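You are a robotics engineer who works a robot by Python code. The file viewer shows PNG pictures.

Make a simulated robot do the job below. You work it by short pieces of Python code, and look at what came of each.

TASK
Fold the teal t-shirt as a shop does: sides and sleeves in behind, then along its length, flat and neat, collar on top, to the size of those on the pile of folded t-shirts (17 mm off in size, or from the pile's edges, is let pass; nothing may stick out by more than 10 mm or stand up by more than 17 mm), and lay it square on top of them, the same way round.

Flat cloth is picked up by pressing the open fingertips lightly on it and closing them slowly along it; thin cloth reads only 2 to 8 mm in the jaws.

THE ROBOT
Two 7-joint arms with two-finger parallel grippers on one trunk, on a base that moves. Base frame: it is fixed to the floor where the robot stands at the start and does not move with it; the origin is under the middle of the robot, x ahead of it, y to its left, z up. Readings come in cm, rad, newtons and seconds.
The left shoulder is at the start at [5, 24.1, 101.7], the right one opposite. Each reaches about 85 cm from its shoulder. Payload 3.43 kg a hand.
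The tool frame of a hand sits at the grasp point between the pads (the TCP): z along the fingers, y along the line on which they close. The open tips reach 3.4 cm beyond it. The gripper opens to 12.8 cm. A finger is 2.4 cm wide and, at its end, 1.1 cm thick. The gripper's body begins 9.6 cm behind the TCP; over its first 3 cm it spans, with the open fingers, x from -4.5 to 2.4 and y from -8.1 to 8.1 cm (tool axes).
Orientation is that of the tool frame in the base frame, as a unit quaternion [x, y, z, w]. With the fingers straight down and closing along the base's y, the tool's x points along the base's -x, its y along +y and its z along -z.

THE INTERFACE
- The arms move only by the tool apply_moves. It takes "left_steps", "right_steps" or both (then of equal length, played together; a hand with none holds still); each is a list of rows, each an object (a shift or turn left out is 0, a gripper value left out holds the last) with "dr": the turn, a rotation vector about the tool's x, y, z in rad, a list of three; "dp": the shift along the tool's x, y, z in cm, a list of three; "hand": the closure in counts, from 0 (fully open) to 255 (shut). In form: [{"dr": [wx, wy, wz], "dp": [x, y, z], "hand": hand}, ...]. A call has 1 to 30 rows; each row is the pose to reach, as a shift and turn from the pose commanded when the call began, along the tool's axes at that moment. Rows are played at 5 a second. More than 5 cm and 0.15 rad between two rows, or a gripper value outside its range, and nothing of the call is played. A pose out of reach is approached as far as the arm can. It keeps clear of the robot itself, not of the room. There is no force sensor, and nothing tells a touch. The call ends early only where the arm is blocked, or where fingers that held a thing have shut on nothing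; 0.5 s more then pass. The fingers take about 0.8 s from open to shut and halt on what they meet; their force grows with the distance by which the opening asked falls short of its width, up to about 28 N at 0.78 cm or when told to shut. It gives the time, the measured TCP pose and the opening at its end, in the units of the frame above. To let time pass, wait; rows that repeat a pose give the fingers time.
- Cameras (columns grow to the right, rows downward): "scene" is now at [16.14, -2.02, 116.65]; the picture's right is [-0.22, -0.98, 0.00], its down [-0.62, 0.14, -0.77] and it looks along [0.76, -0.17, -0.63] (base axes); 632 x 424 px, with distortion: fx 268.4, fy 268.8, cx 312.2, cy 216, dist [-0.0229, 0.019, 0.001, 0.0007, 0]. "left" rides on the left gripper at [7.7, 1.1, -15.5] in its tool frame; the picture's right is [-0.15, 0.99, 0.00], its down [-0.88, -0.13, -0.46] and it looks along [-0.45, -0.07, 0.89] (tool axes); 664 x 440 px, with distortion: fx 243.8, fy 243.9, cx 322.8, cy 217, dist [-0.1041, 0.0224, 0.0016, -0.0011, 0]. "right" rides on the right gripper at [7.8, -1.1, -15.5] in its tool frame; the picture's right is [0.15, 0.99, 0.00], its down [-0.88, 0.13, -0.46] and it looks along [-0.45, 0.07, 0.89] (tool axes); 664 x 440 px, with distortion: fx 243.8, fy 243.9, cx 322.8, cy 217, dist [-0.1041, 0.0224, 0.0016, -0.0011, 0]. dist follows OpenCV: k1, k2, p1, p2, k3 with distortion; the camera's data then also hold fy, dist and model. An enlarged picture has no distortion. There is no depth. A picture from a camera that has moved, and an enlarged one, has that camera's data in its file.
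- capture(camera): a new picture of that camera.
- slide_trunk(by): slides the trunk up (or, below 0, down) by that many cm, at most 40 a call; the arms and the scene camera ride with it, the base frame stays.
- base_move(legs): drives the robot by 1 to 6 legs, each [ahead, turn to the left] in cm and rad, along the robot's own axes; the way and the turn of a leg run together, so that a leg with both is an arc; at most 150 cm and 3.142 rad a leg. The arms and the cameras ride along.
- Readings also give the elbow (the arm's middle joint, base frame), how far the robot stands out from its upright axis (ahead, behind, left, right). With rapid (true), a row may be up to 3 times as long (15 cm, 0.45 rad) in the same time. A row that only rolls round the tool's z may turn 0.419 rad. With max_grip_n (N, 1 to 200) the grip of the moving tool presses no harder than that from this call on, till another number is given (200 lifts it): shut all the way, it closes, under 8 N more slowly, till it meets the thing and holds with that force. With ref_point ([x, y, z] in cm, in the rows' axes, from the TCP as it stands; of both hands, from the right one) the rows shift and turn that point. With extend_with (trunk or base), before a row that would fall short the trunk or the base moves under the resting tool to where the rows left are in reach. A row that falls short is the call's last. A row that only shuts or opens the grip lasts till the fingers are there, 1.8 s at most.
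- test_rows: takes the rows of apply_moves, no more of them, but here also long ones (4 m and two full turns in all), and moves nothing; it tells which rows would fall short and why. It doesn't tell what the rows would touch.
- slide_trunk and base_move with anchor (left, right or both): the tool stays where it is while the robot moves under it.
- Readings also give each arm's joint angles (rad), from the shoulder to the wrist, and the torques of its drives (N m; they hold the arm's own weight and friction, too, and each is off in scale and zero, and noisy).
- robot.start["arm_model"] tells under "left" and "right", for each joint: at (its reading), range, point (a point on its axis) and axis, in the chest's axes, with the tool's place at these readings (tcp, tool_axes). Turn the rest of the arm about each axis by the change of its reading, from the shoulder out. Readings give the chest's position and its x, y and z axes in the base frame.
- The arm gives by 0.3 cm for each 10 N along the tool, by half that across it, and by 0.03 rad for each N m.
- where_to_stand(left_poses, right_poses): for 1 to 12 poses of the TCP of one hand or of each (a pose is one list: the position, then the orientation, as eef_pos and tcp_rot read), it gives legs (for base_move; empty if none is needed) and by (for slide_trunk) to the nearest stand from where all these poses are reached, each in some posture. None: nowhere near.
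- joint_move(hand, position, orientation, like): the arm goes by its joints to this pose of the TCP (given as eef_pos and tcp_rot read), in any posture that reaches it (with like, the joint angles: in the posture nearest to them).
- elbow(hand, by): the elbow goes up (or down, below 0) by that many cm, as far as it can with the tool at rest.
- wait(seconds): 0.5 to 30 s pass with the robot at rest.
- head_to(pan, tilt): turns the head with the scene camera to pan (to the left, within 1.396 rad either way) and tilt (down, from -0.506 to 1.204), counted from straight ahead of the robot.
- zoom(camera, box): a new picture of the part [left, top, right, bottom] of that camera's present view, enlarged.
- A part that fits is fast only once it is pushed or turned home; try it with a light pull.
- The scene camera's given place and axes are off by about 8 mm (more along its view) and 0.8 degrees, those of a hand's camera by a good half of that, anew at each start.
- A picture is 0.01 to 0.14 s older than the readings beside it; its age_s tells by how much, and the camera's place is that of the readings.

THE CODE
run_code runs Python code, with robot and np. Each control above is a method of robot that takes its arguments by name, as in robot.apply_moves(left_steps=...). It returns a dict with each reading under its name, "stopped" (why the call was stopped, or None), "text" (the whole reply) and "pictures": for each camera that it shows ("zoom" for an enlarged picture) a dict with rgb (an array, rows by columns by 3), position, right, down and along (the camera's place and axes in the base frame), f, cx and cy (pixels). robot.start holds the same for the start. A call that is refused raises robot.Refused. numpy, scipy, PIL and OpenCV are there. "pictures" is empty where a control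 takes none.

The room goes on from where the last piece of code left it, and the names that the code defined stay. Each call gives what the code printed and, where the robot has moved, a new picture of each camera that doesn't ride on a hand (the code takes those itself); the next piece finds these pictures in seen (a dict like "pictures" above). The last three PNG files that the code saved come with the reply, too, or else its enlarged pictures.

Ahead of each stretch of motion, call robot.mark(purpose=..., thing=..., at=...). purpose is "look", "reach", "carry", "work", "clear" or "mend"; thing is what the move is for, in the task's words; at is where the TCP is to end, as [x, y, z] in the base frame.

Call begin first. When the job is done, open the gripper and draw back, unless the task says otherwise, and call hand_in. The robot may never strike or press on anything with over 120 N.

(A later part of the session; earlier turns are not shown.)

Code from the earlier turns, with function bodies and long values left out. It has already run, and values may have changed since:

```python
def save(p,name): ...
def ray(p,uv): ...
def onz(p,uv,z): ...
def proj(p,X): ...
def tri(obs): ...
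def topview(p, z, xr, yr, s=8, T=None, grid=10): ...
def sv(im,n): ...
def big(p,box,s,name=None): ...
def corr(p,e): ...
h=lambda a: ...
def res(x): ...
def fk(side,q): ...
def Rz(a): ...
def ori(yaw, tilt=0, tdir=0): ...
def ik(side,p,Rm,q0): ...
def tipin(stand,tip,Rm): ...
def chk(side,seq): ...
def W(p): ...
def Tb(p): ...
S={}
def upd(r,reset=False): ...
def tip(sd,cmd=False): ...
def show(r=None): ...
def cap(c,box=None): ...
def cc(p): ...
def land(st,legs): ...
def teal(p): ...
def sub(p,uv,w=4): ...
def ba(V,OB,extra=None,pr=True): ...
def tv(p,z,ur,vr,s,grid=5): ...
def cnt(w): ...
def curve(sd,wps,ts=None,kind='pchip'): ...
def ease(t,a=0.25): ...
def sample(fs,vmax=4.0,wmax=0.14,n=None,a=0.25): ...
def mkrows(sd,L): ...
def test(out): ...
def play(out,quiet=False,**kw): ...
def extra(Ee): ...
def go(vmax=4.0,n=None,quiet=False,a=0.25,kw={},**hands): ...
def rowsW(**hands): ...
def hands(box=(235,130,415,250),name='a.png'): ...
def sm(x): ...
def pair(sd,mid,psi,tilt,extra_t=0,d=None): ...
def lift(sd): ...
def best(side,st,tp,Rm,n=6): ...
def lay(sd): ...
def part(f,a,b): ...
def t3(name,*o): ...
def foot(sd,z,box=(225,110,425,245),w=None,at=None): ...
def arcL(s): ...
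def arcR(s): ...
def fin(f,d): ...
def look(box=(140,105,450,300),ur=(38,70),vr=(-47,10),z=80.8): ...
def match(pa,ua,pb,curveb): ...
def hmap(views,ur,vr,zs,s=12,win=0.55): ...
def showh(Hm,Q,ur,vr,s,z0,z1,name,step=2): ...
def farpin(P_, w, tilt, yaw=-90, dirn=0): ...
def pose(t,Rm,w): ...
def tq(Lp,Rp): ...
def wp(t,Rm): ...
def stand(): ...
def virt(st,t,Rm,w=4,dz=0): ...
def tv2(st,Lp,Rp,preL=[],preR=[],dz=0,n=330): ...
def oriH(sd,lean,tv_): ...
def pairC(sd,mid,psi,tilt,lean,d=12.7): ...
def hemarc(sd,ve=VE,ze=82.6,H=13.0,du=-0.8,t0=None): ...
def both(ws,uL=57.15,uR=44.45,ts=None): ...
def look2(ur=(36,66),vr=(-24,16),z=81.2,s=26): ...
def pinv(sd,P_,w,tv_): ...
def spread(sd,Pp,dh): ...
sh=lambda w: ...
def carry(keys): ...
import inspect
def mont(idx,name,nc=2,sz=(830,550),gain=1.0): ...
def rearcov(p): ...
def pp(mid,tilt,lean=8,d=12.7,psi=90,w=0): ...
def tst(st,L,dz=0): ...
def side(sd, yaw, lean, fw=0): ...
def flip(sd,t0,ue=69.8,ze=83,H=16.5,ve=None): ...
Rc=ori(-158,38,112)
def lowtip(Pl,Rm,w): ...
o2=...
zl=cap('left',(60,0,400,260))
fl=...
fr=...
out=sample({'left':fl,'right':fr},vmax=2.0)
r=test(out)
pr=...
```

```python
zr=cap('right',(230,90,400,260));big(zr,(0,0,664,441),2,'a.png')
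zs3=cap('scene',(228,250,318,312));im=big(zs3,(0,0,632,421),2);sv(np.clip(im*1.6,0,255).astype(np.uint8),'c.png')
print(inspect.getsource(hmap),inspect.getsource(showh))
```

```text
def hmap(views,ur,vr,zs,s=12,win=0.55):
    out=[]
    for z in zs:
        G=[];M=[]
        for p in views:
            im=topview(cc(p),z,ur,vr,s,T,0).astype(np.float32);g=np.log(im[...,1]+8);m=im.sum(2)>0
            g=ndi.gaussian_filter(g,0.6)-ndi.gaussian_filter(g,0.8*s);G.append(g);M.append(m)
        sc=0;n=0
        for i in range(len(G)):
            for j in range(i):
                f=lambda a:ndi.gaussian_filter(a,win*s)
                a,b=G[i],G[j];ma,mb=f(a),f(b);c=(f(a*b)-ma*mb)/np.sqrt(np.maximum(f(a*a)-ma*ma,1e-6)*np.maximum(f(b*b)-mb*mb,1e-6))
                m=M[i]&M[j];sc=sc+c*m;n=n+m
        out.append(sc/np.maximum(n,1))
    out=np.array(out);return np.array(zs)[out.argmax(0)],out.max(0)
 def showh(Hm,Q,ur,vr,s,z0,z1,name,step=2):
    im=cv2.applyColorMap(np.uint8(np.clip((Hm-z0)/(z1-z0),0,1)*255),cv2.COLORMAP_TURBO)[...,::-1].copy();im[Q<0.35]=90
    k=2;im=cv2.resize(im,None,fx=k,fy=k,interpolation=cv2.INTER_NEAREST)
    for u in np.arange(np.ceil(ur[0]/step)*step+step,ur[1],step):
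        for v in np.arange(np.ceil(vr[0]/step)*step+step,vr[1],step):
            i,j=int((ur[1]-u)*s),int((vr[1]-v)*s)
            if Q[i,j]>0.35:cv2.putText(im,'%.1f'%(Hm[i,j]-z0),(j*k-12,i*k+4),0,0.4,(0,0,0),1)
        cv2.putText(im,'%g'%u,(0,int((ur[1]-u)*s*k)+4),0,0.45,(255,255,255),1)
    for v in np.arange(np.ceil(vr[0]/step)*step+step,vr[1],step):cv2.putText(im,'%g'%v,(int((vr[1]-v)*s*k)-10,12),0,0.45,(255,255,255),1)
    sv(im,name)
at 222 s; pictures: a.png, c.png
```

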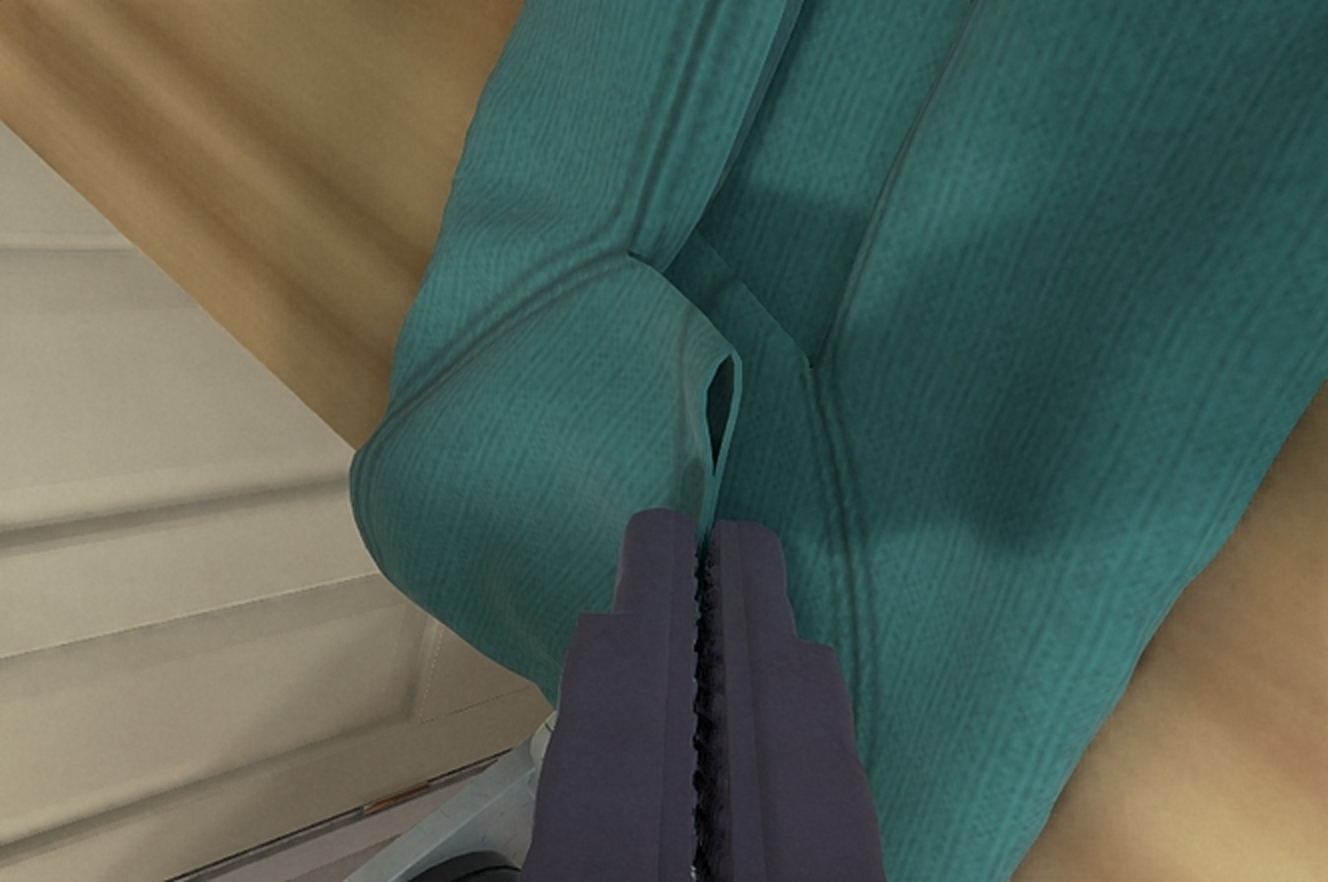

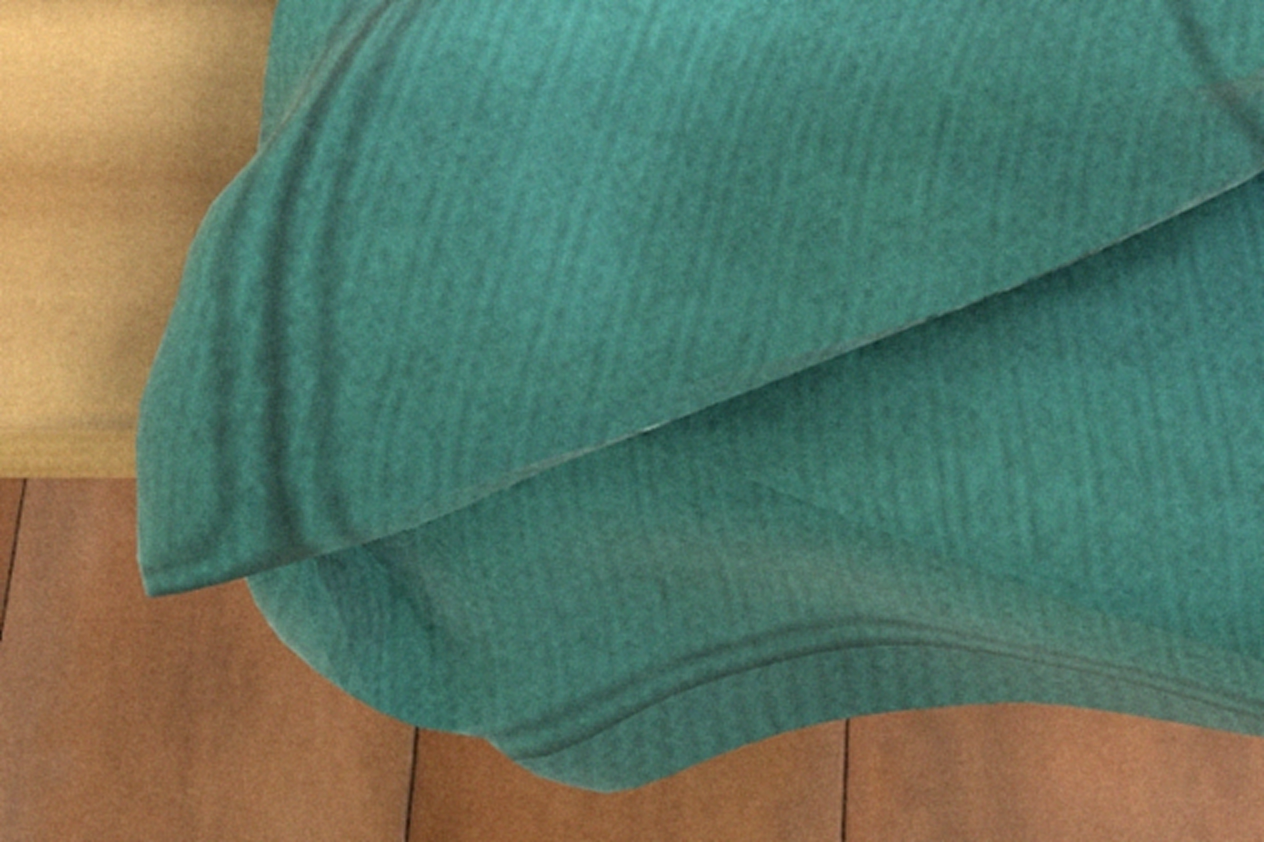

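```python
fl=curve('left',[((70.1,-21.0,82.2),side('left',316,10,10),0),((70.0,-21.0,81.3),side('left',316,10,10),0)])
fr=curve('right',[((42.3,-25.8,83.4),ori(-160,46,110),0),((43.2,-26.5,82.5),ori(-152,50,118),0)])
out=sample({'left':fl,'right':fr},n=6);r=test(out)
if 'every row' in r['text']:
    play(out)
    zs=cap('scene',(170,80,450,330));sv(tv(zs,80.6,(26,78),(-42,-2),24),'b.png')
    zr=cap('right',(230,90,400,260));big(zr,(0,0,664,441),2,'a.png')
    zs2=cap('scene',(200,190,380,320));big(zs2,(0,0,632,421),2,'c.png')
```

```text
TEST 6 rows: every row is in reach
t 223.4 stopped None stand [  7.65 -23.03] -0.4 chest z 110.84 out [67.0, 28.0, 30.0, 51.0]
  left tip [ 69.96 -21.09  81.37] cmd [ 70.  -21.   81.3] w 0.22 elb [ 42.55  -0.15 118.4 ] q [ 1.87  0.01 -2.38  0.97 -0.76  0.91  3.  ] tq [15.34  1.29  3.84 -3.98  0.01 -0.14 -0.09]
  right tip [ 43.19 -26.48  82.55] cmd [ 43.2 -26.5  82.5] w 0.25 elb [ 35.69 -67.53 109.7 ] q [ 1.55  0.77 -1.89  1.75 -0.7   0.97  0.06] tq [12.11 -1.02  6.3   0.62  0.61 -0.04 -0.02]
at 223 s; pictures: scene, b.png, a.png, c.png
```

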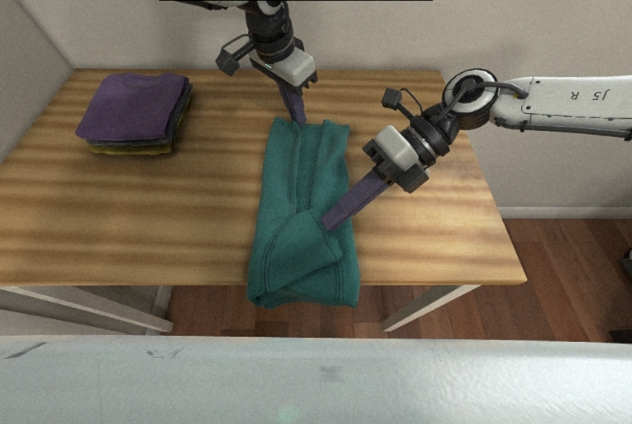

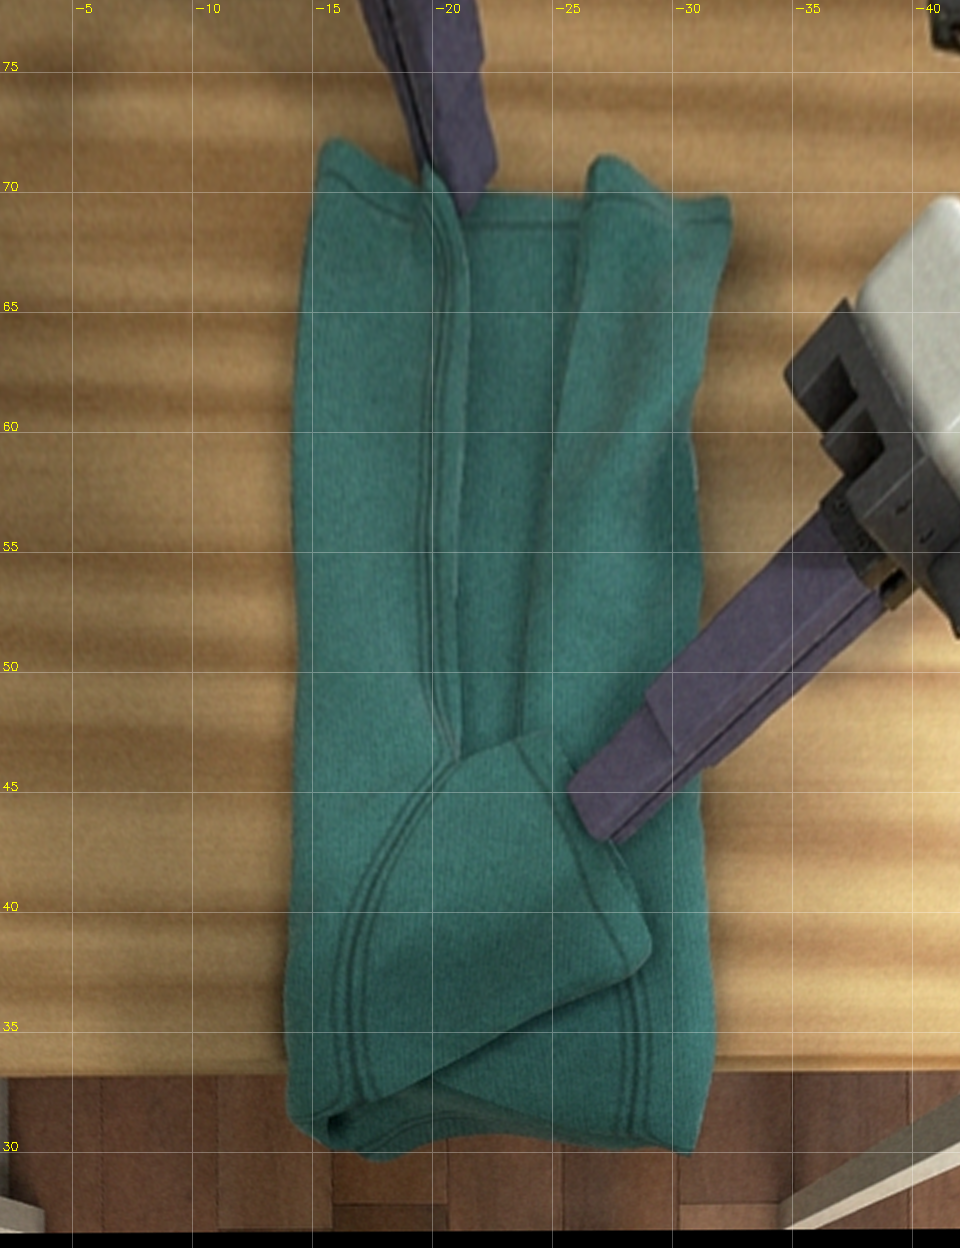

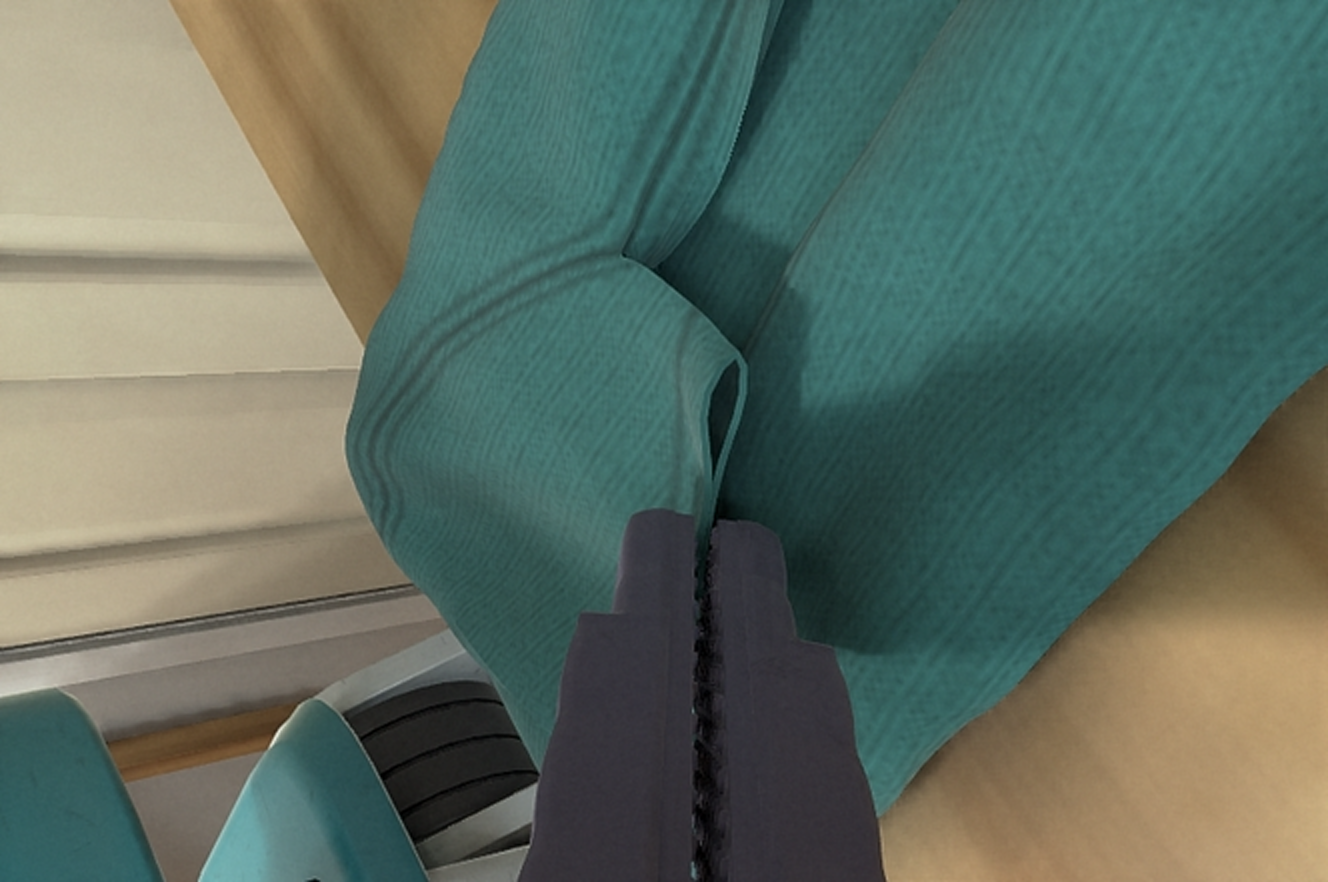

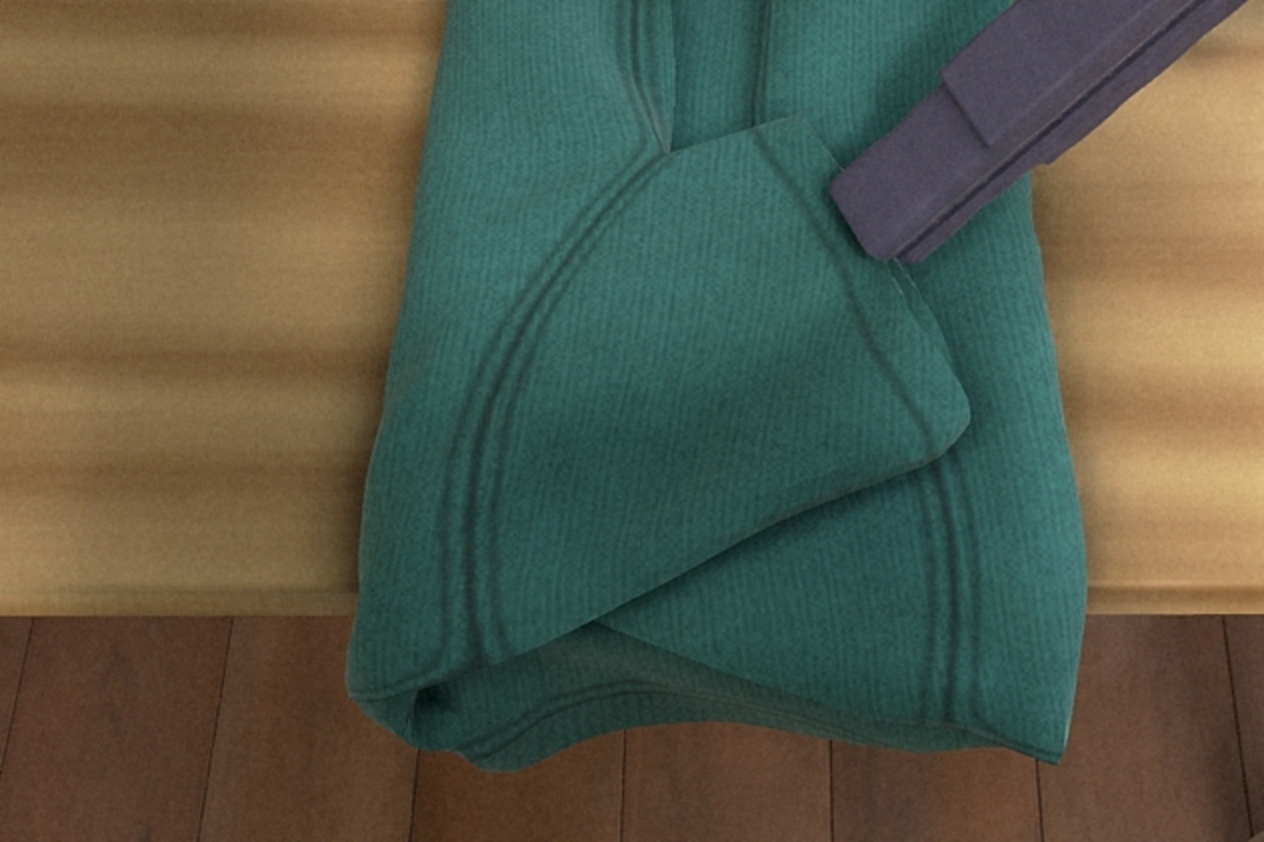

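```python
robot.mark(purpose='mend',thing='teal t-shirt',at=list(W((47,-34,93))))
Rl=S['cleft'][1];Rr=ori(-156,50,114)
play(sample({'left':curve('left',[((70,-21,81.4),Rl,0)]),'right':curve('right',[((42.5,-26.2,82.5),Rr,0)])},n=2),quiet=True)
play(rowsW(left=[((70,-21,81.5),Rl,2.0)],right=[((42.5,-26.2,82.6),Rr,1.7)]),quiet=True)
fl=curve('left',[((69.8,-23.2,81.55),side('left',312,10,10),2.0),((69.5,-23.3,84),side('left',305,10,10),2.0),((65,-16,90),side('left',270,12,8),4)],ts=[0.3,0.5,1])
fr=curve('right',[((43.3,-28.2,83.8),Rr,1.7),((45,-31,87),ori(-152,45,112),2.5),((52,-34,90),side('right',-125,30),4)],ts=[0.3,0.5,1])
out=sample({'left':fl,'right':fr},vmax=2.5);r=test(out)
if 'every row' in r['text']:
    play(out)
    zs=cap('scene',(170,80,450,330));sv(tv(zs,80.6,(26,78),(-42,-2),24),'b.png')
    pl=cap('left');pr=cap('right');sv(np.hstack([pl['rgb'],pr['rgb']]),'a.png')
    big(zs,(0,0,632,421),2,'c.png')
```

```text
TEST 14 rows: every row is in reach
t 228.2 stopped None stand [  7.65 -23.03] -0.4 chest z 110.88 out [62.0, 28.0, 39.0, 54.0]
  left tip [ 65.04 -16.01  90.04] cmd [ 65. -16.  90.] w 3.81 elb [ 39.32   8.47 124.3 ] q [ 2.08  0.3  -2.24  1.33 -0.88  1.01  2.29] tq [14.14  0.12  5.59 -3.46  0.09 -0.19  0.  ]
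  right tip [ 52.   -33.96  89.98] cmd [ 52. -34.  90.] w 3.94 elb [ 32.41 -70.17 116.2 ] q [ 1.85  0.89 -1.85  1.85 -1.07  1.06 -0.14] tq [11.83 -2.21  6.75 -0.96  0.23 -0.31 -0.07]
at 228 s; pictures: scene, b.png, a.png, c.png
```

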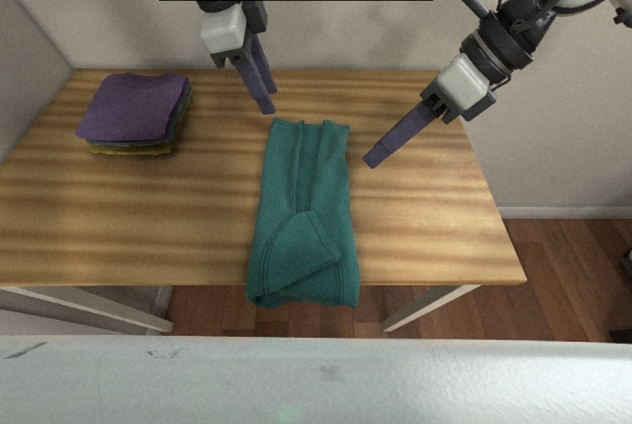

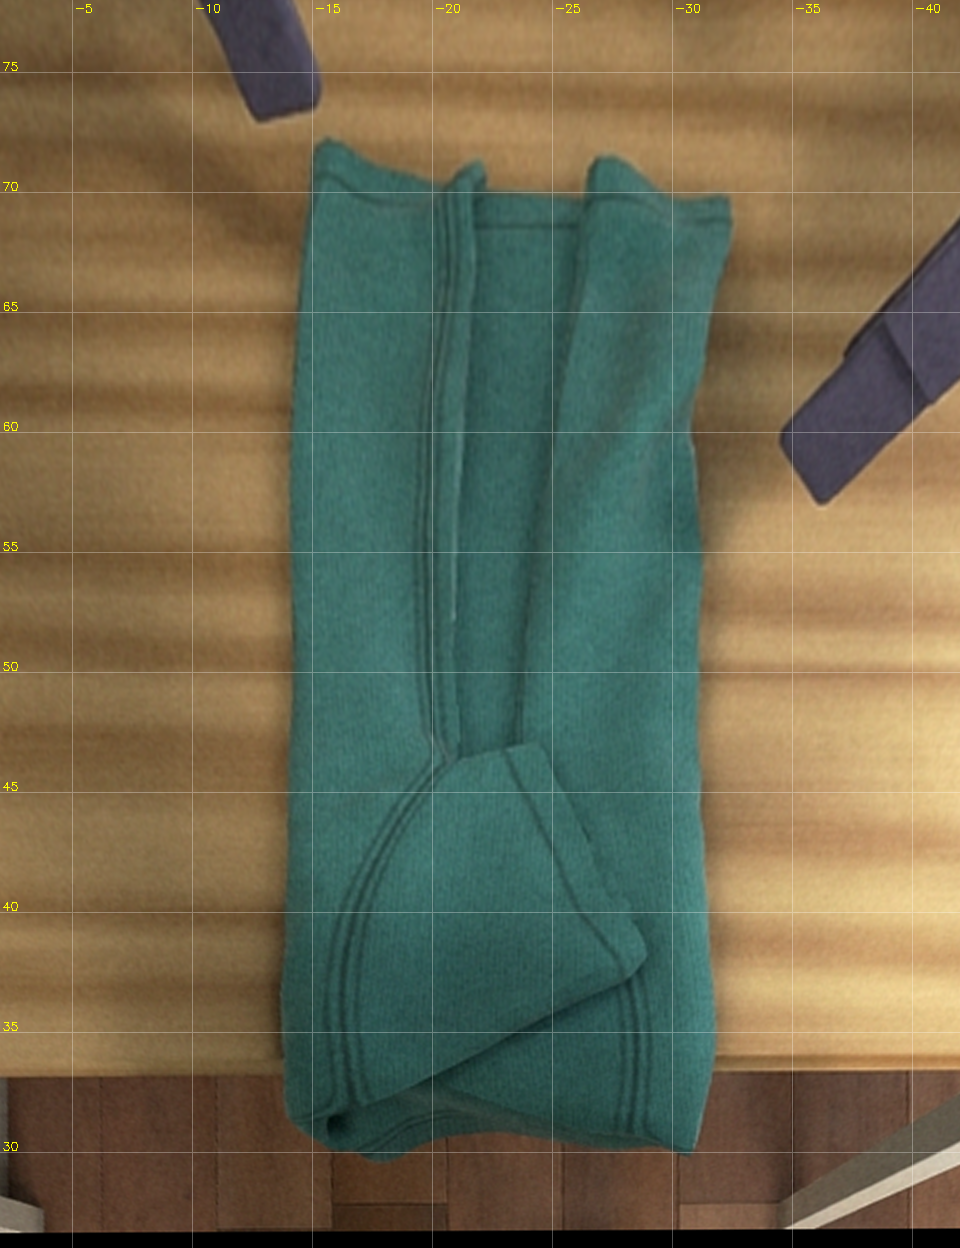

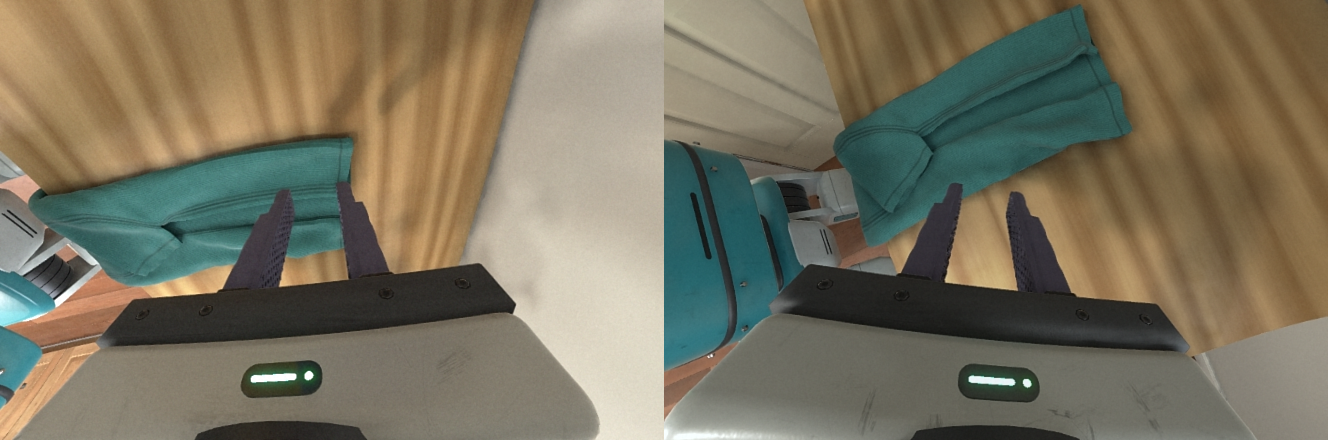

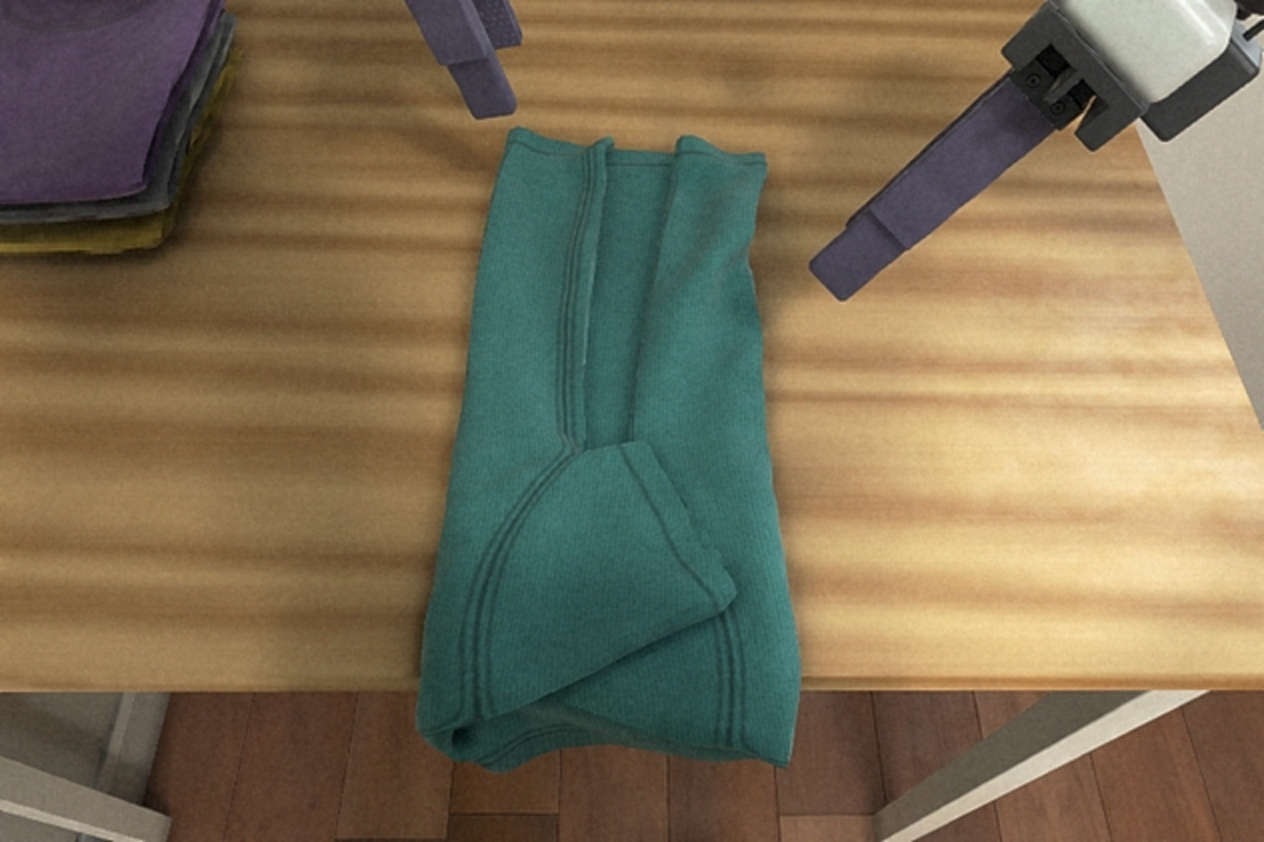

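```python
zl=cap('left',(20,90,380,330));zr=cap('right',(150,0,500,250))
zr2=cap('right',(330,0,490,160))
ur=(29,74);vr=(-35,-11)
Hm,Q=hmap([zs,zl,zr],ur,vr,np.arange(78.5,84.5,0.12),s=12,win=0.7)
showh(Hm,Q,ur,vr,12,79.8,83.8,'b.png',2)
sv(np.vstack([big(zr,(0,0,664,441),2),big(zr2,(0,0,664,441),2)]),'a.png');big(zl,(0,0,664,441),2,'c.png')
```

```text
at 228 s; pictures: b.png, a.png, c.png
```

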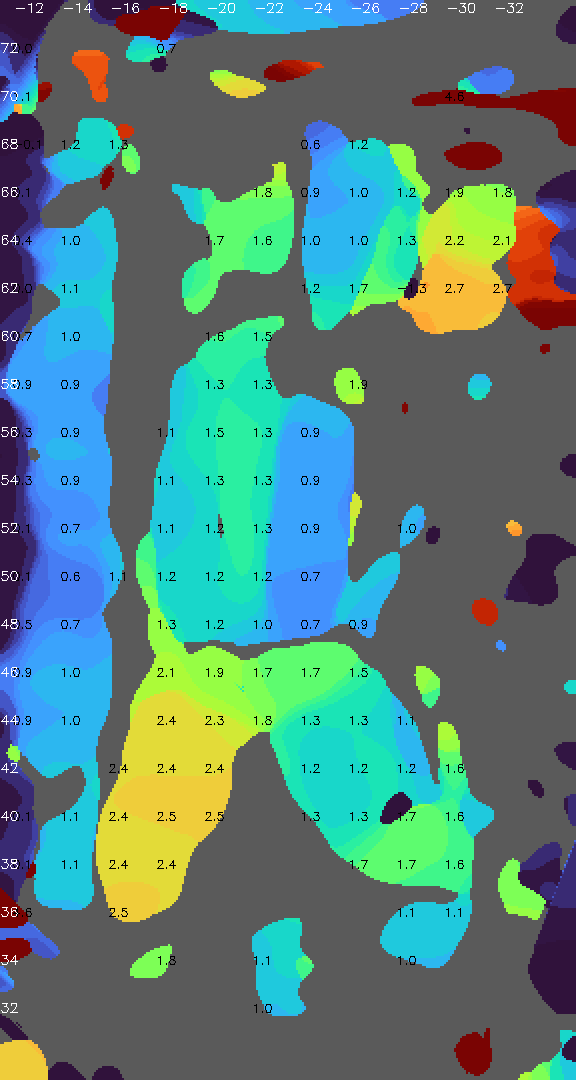

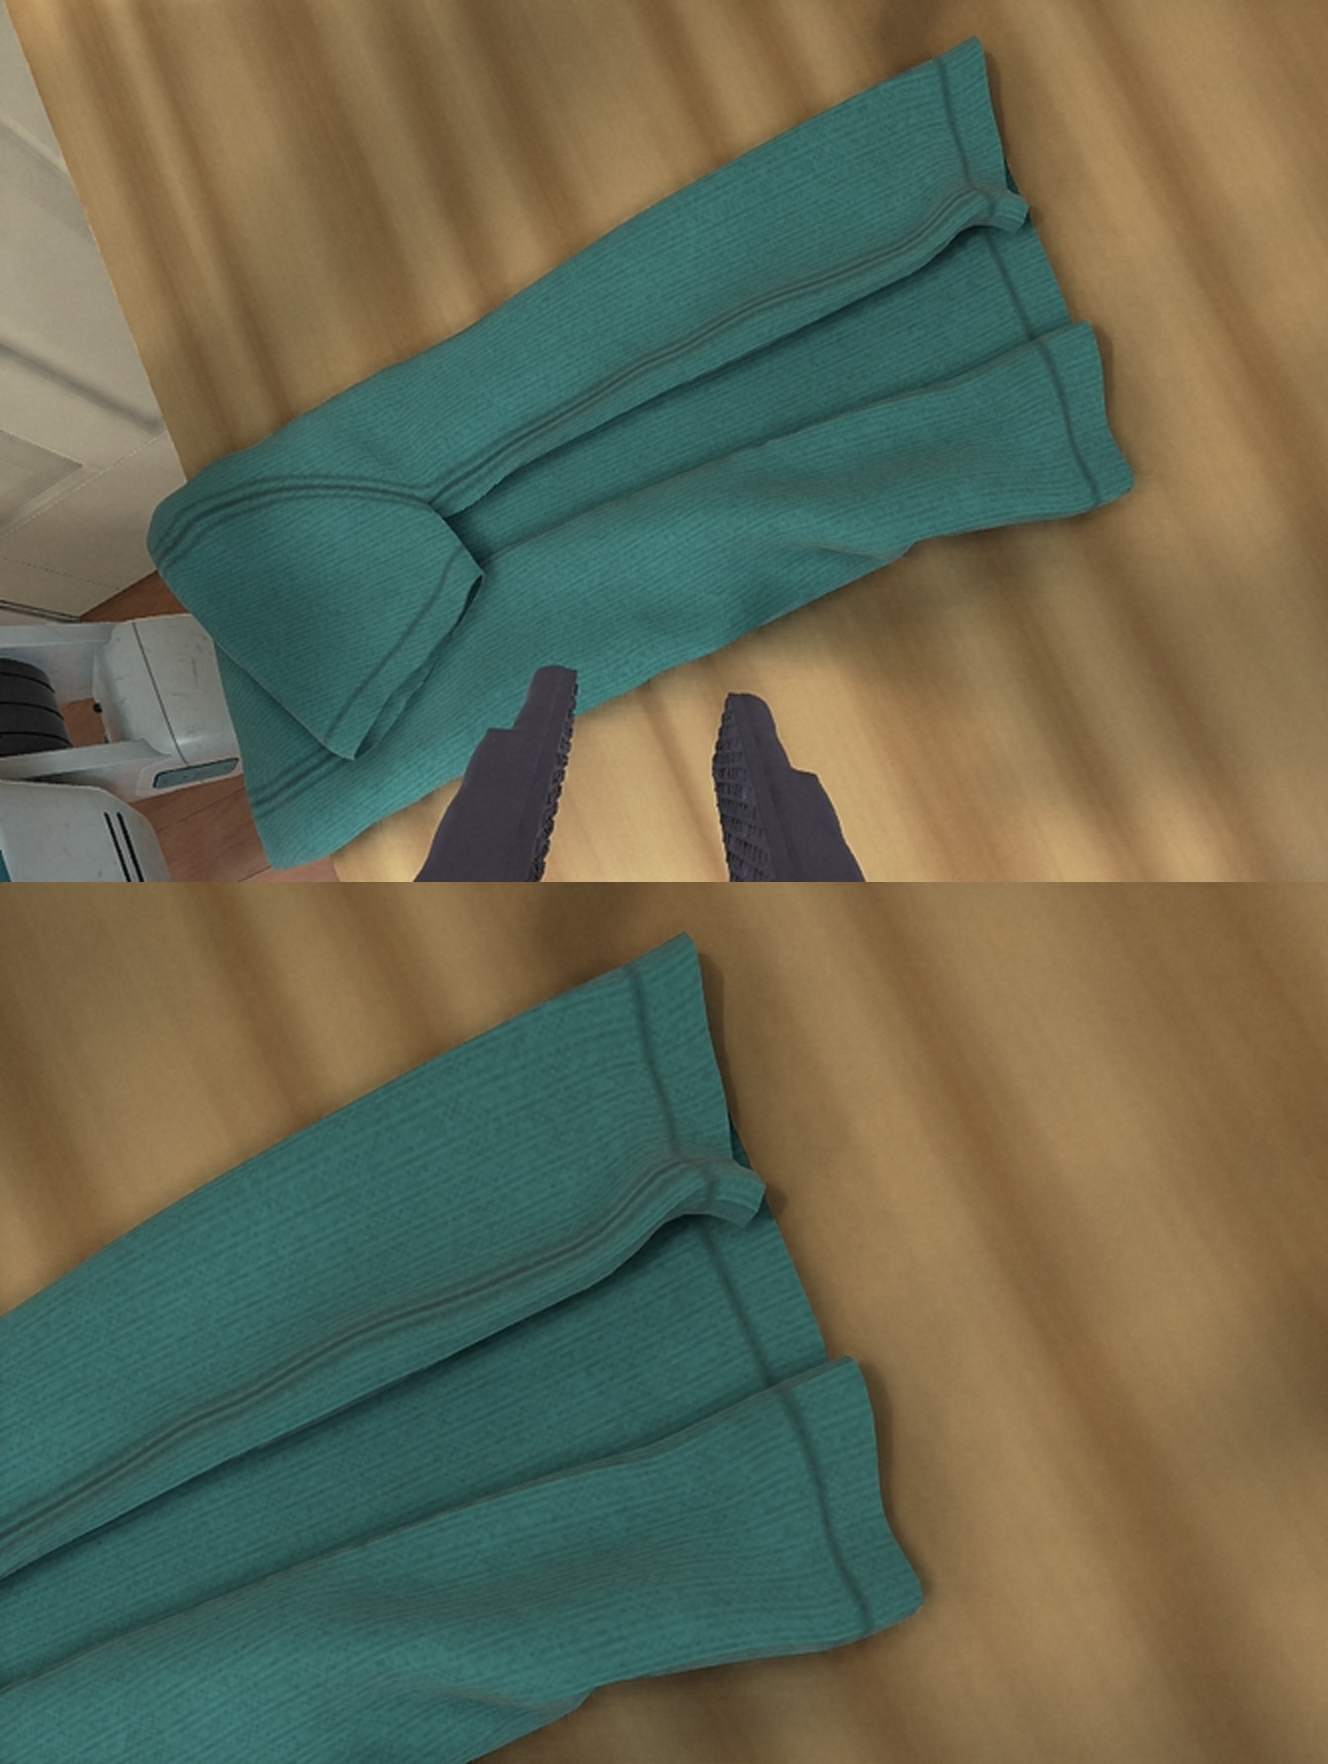

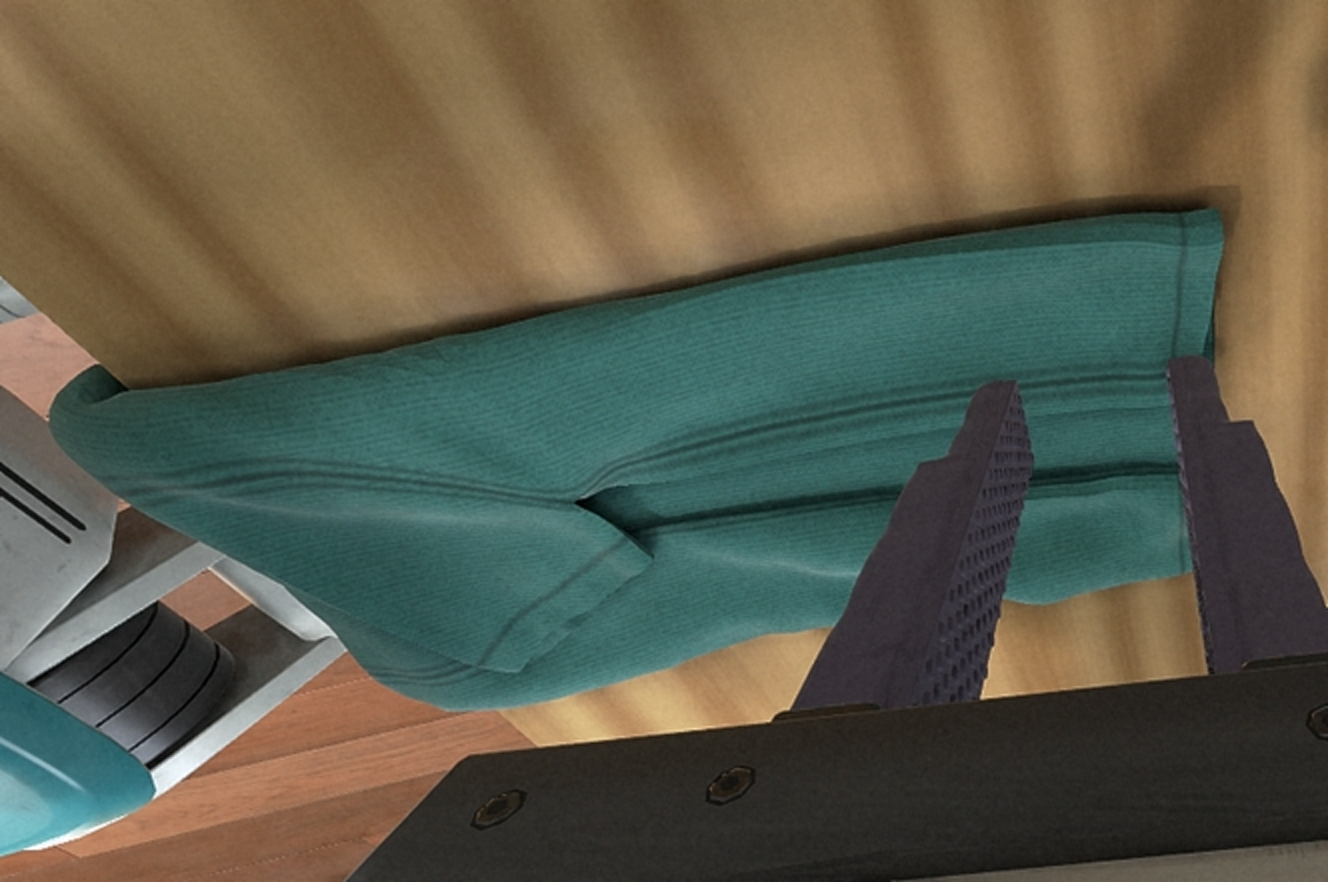

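```python
robot.mark(purpose='reach',thing='hem of the teal t-shirt',at=list(W((67,-23,87.5))))
RL=pairC('left',(0,0,0),90,0,7)[1];RR=pairC('right',(0,0,0),90,0,7)[1]
fl=curve('left',[((66.5,-15.9,87),RL,4.6),((67.3,-16.0,84),RL,4.6)],ts=[0.6,1])
fr=curve('right',[((62.5,-31.5,88),side('right',-97,12),4.6),((66.6,-30.3,84),RR,4.6)],ts=[0.6,1])
out=sample({'left':fl,'right':fr},vmax=3.0);r=test(out)
if 'every row' in r['text']:
    play(out)
    Z={sd:cap(sd,(235,110,425,250)) for sd in('left','right')}
    sv(np.hstack([Z['left']['rgb'],Z['right']['rgb']]),'a.png')
    sv(np.hstack([tv(Z['left'],80.7,(60,75),(-24,-10),45,1),tv(Z['right'],80.7,(60,75),(-36,-22),45,1)]),'b.png')
```

```text
TEST 10 rows: every row is in reach
t 230.5 stopped None stand [  7.65 -23.03] -0.4 chest z 110.86 out [66.0, 28.0, 34.0, 35.0]
  left tip [ 67.28 -16.05  83.94] cmd [ 67.3 -16.   84. ] w 4.5 elb [ 42.57   2.77 118.1 ] q [ 1.85  0.11 -2.24  0.91 -0.83  1.21  2.15] tq [16.19  0.5   4.22 -3.37  0.03 -0.16 -0.02]
  right tip [ 66.61 -30.33  83.99] cmd [ 66.6 -30.3  84. ] w 4.65 elb [ 42.72 -51.5  114.5 ] q [ 1.71  0.19 -1.88  0.95 -1.2   1.35 -0.87] tq [16.28 -1.21  5.17 -1.37  0.08 -0.11  0.04]
at 231 s; pictures: scene, a.png, b.png
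```

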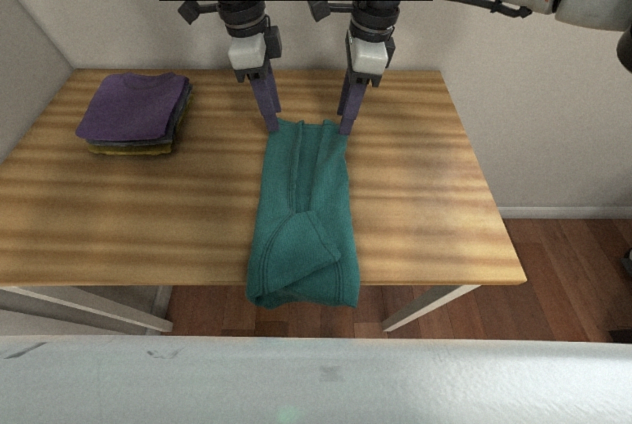

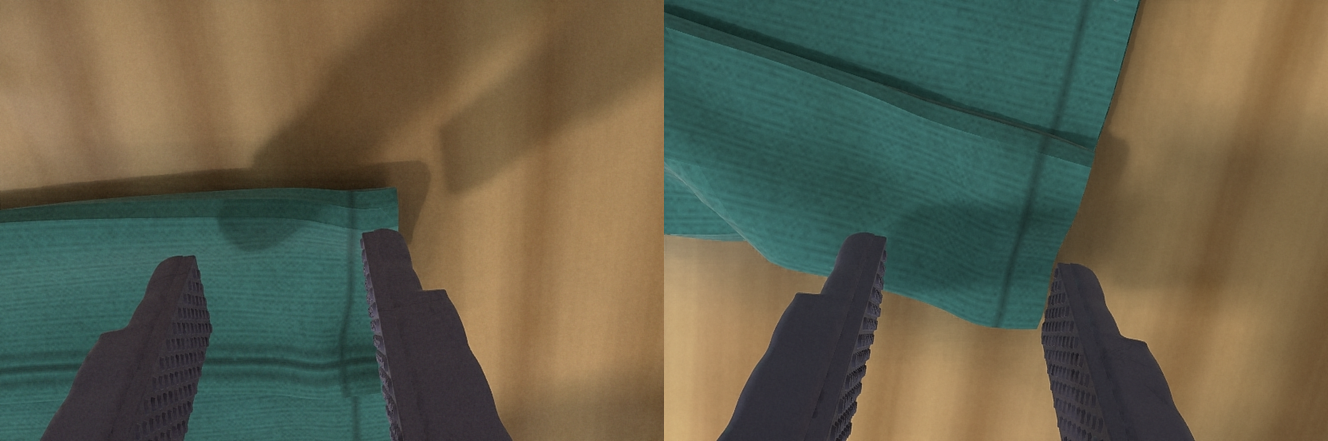

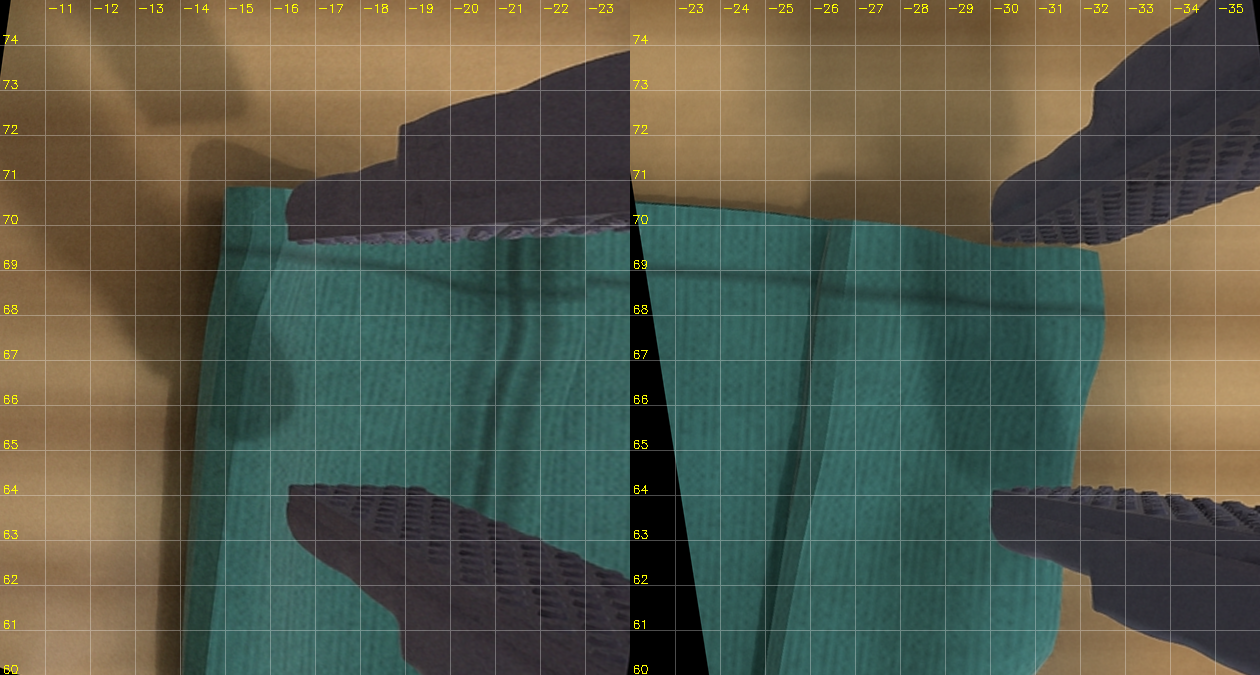

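```python
robot.mark(purpose='reach',thing='hem of the teal t-shirt',at=list(W((67,-23,83.8))))
PL=np.array([67.55,-16.0,80.3]);PR=np.array([66.25,-30.5,80.3])
out=sample({'left':curve('left',[(PL+[0,0,1.2],RL,4.1),(PL,RL,4.1)]),'right':curve('right',[(PR+[0,0,1.2],RR,4.1),(PR,RR,4.1)])},n=6)
play(out)
Z={sd:cap(sd,(255,130,405,240)) for sd in('left','right')}
sv(np.hstack([Z['left']['rgb'],Z['right']['rgb']]),'a.png')
```

```text
t 232.0 stopped None stand [  7.65 -23.03] -0.4 chest z 110.95 out [67.0, 28.0, 33.0, 36.0]
  left tip [ 67.51 -16.09  80.53] cmd [ 67.55 -16.    80.3 ] w 4.09 elb [ 43.07   2.67 115.5 ] q [ 1.76  0.11 -2.19  0.87 -0.91  1.19  2.15] tq [14.1   0.18  3.23 -2.76 -0.12 -0.03  0.02]
  right tip [ 66.25 -30.47  80.52] cmd [ 66.25 -30.5   80.3 ] w 4.15 elb [ 42.83 -51.76 112.9 ] q [ 1.66  0.2  -1.9   0.97 -1.23  1.28 -0.87] tq [13.92 -0.93  4.12 -0.84  0.03 -0.14  0.05]
at 232 s; pictures: scene, a.png
```

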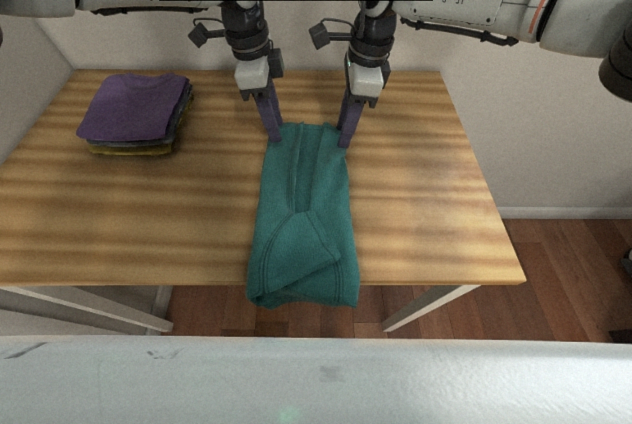

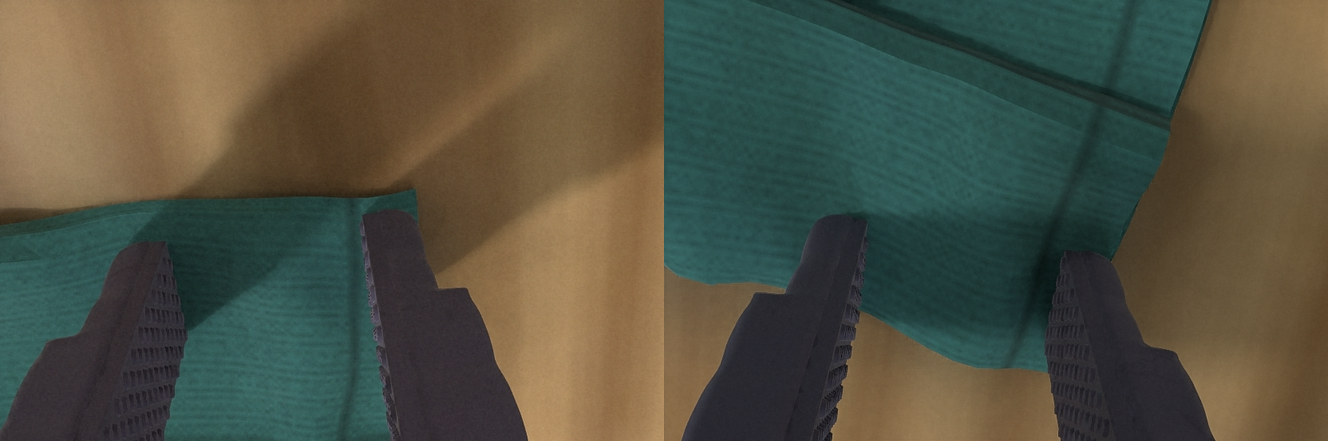

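```python
wsq=[3.5,2.9,2.3,1.7,1.2,0,0]
sh=[0.15,0.3,0.45,0.6,0.75,0.85,0.85]
o=rowsW(left=[(PL+[-s_,0,-0.05],RL,w) for s_,w in zip(sh,wsq)],right=[(PR+[-s_,0,-0.05],RR,w) for s_,w in zip(sh,wsq)])
play(o)
Z={sd:cap(sd,(255,130,405,240)) for sd in('left','right')}
sv(np.hstack([Z['left']['rgb'],Z['right']['rgb']]),'a.png')
zs=cap('scene',(250,100,370,180));big(zs,(0,0,632,421),2,'c.png')
```

```text
t 233.8 stopped None stand [  7.65 -23.03] -0.4 chest z 110.93 out [66.0, 28.0, 34.0, 37.0]
  left tip [ 66.74 -16.11  80.54] cmd [ 66.7  -16.    80.25] w 0.62 elb [ 42.94   3.38 116.1 ] q [ 1.78  0.13 -2.2   0.94 -0.92  1.16  2.18] tq [13.65  0.6   3.42 -1.89  0.02  0.06  0.02]
  right tip [ 65.45 -30.47  80.54] cmd [ 65.4  -30.5   80.25] w 0.71 elb [ 42.71 -52.58 113.2 ] q [ 1.67  0.23 -1.9   1.03 -1.24  1.27 -0.83] tq [13.27 -1.83  3.75 -0.89  0.18  0.34  0.  ]
at 234 s; pictures: scene, a.png, c.png
```

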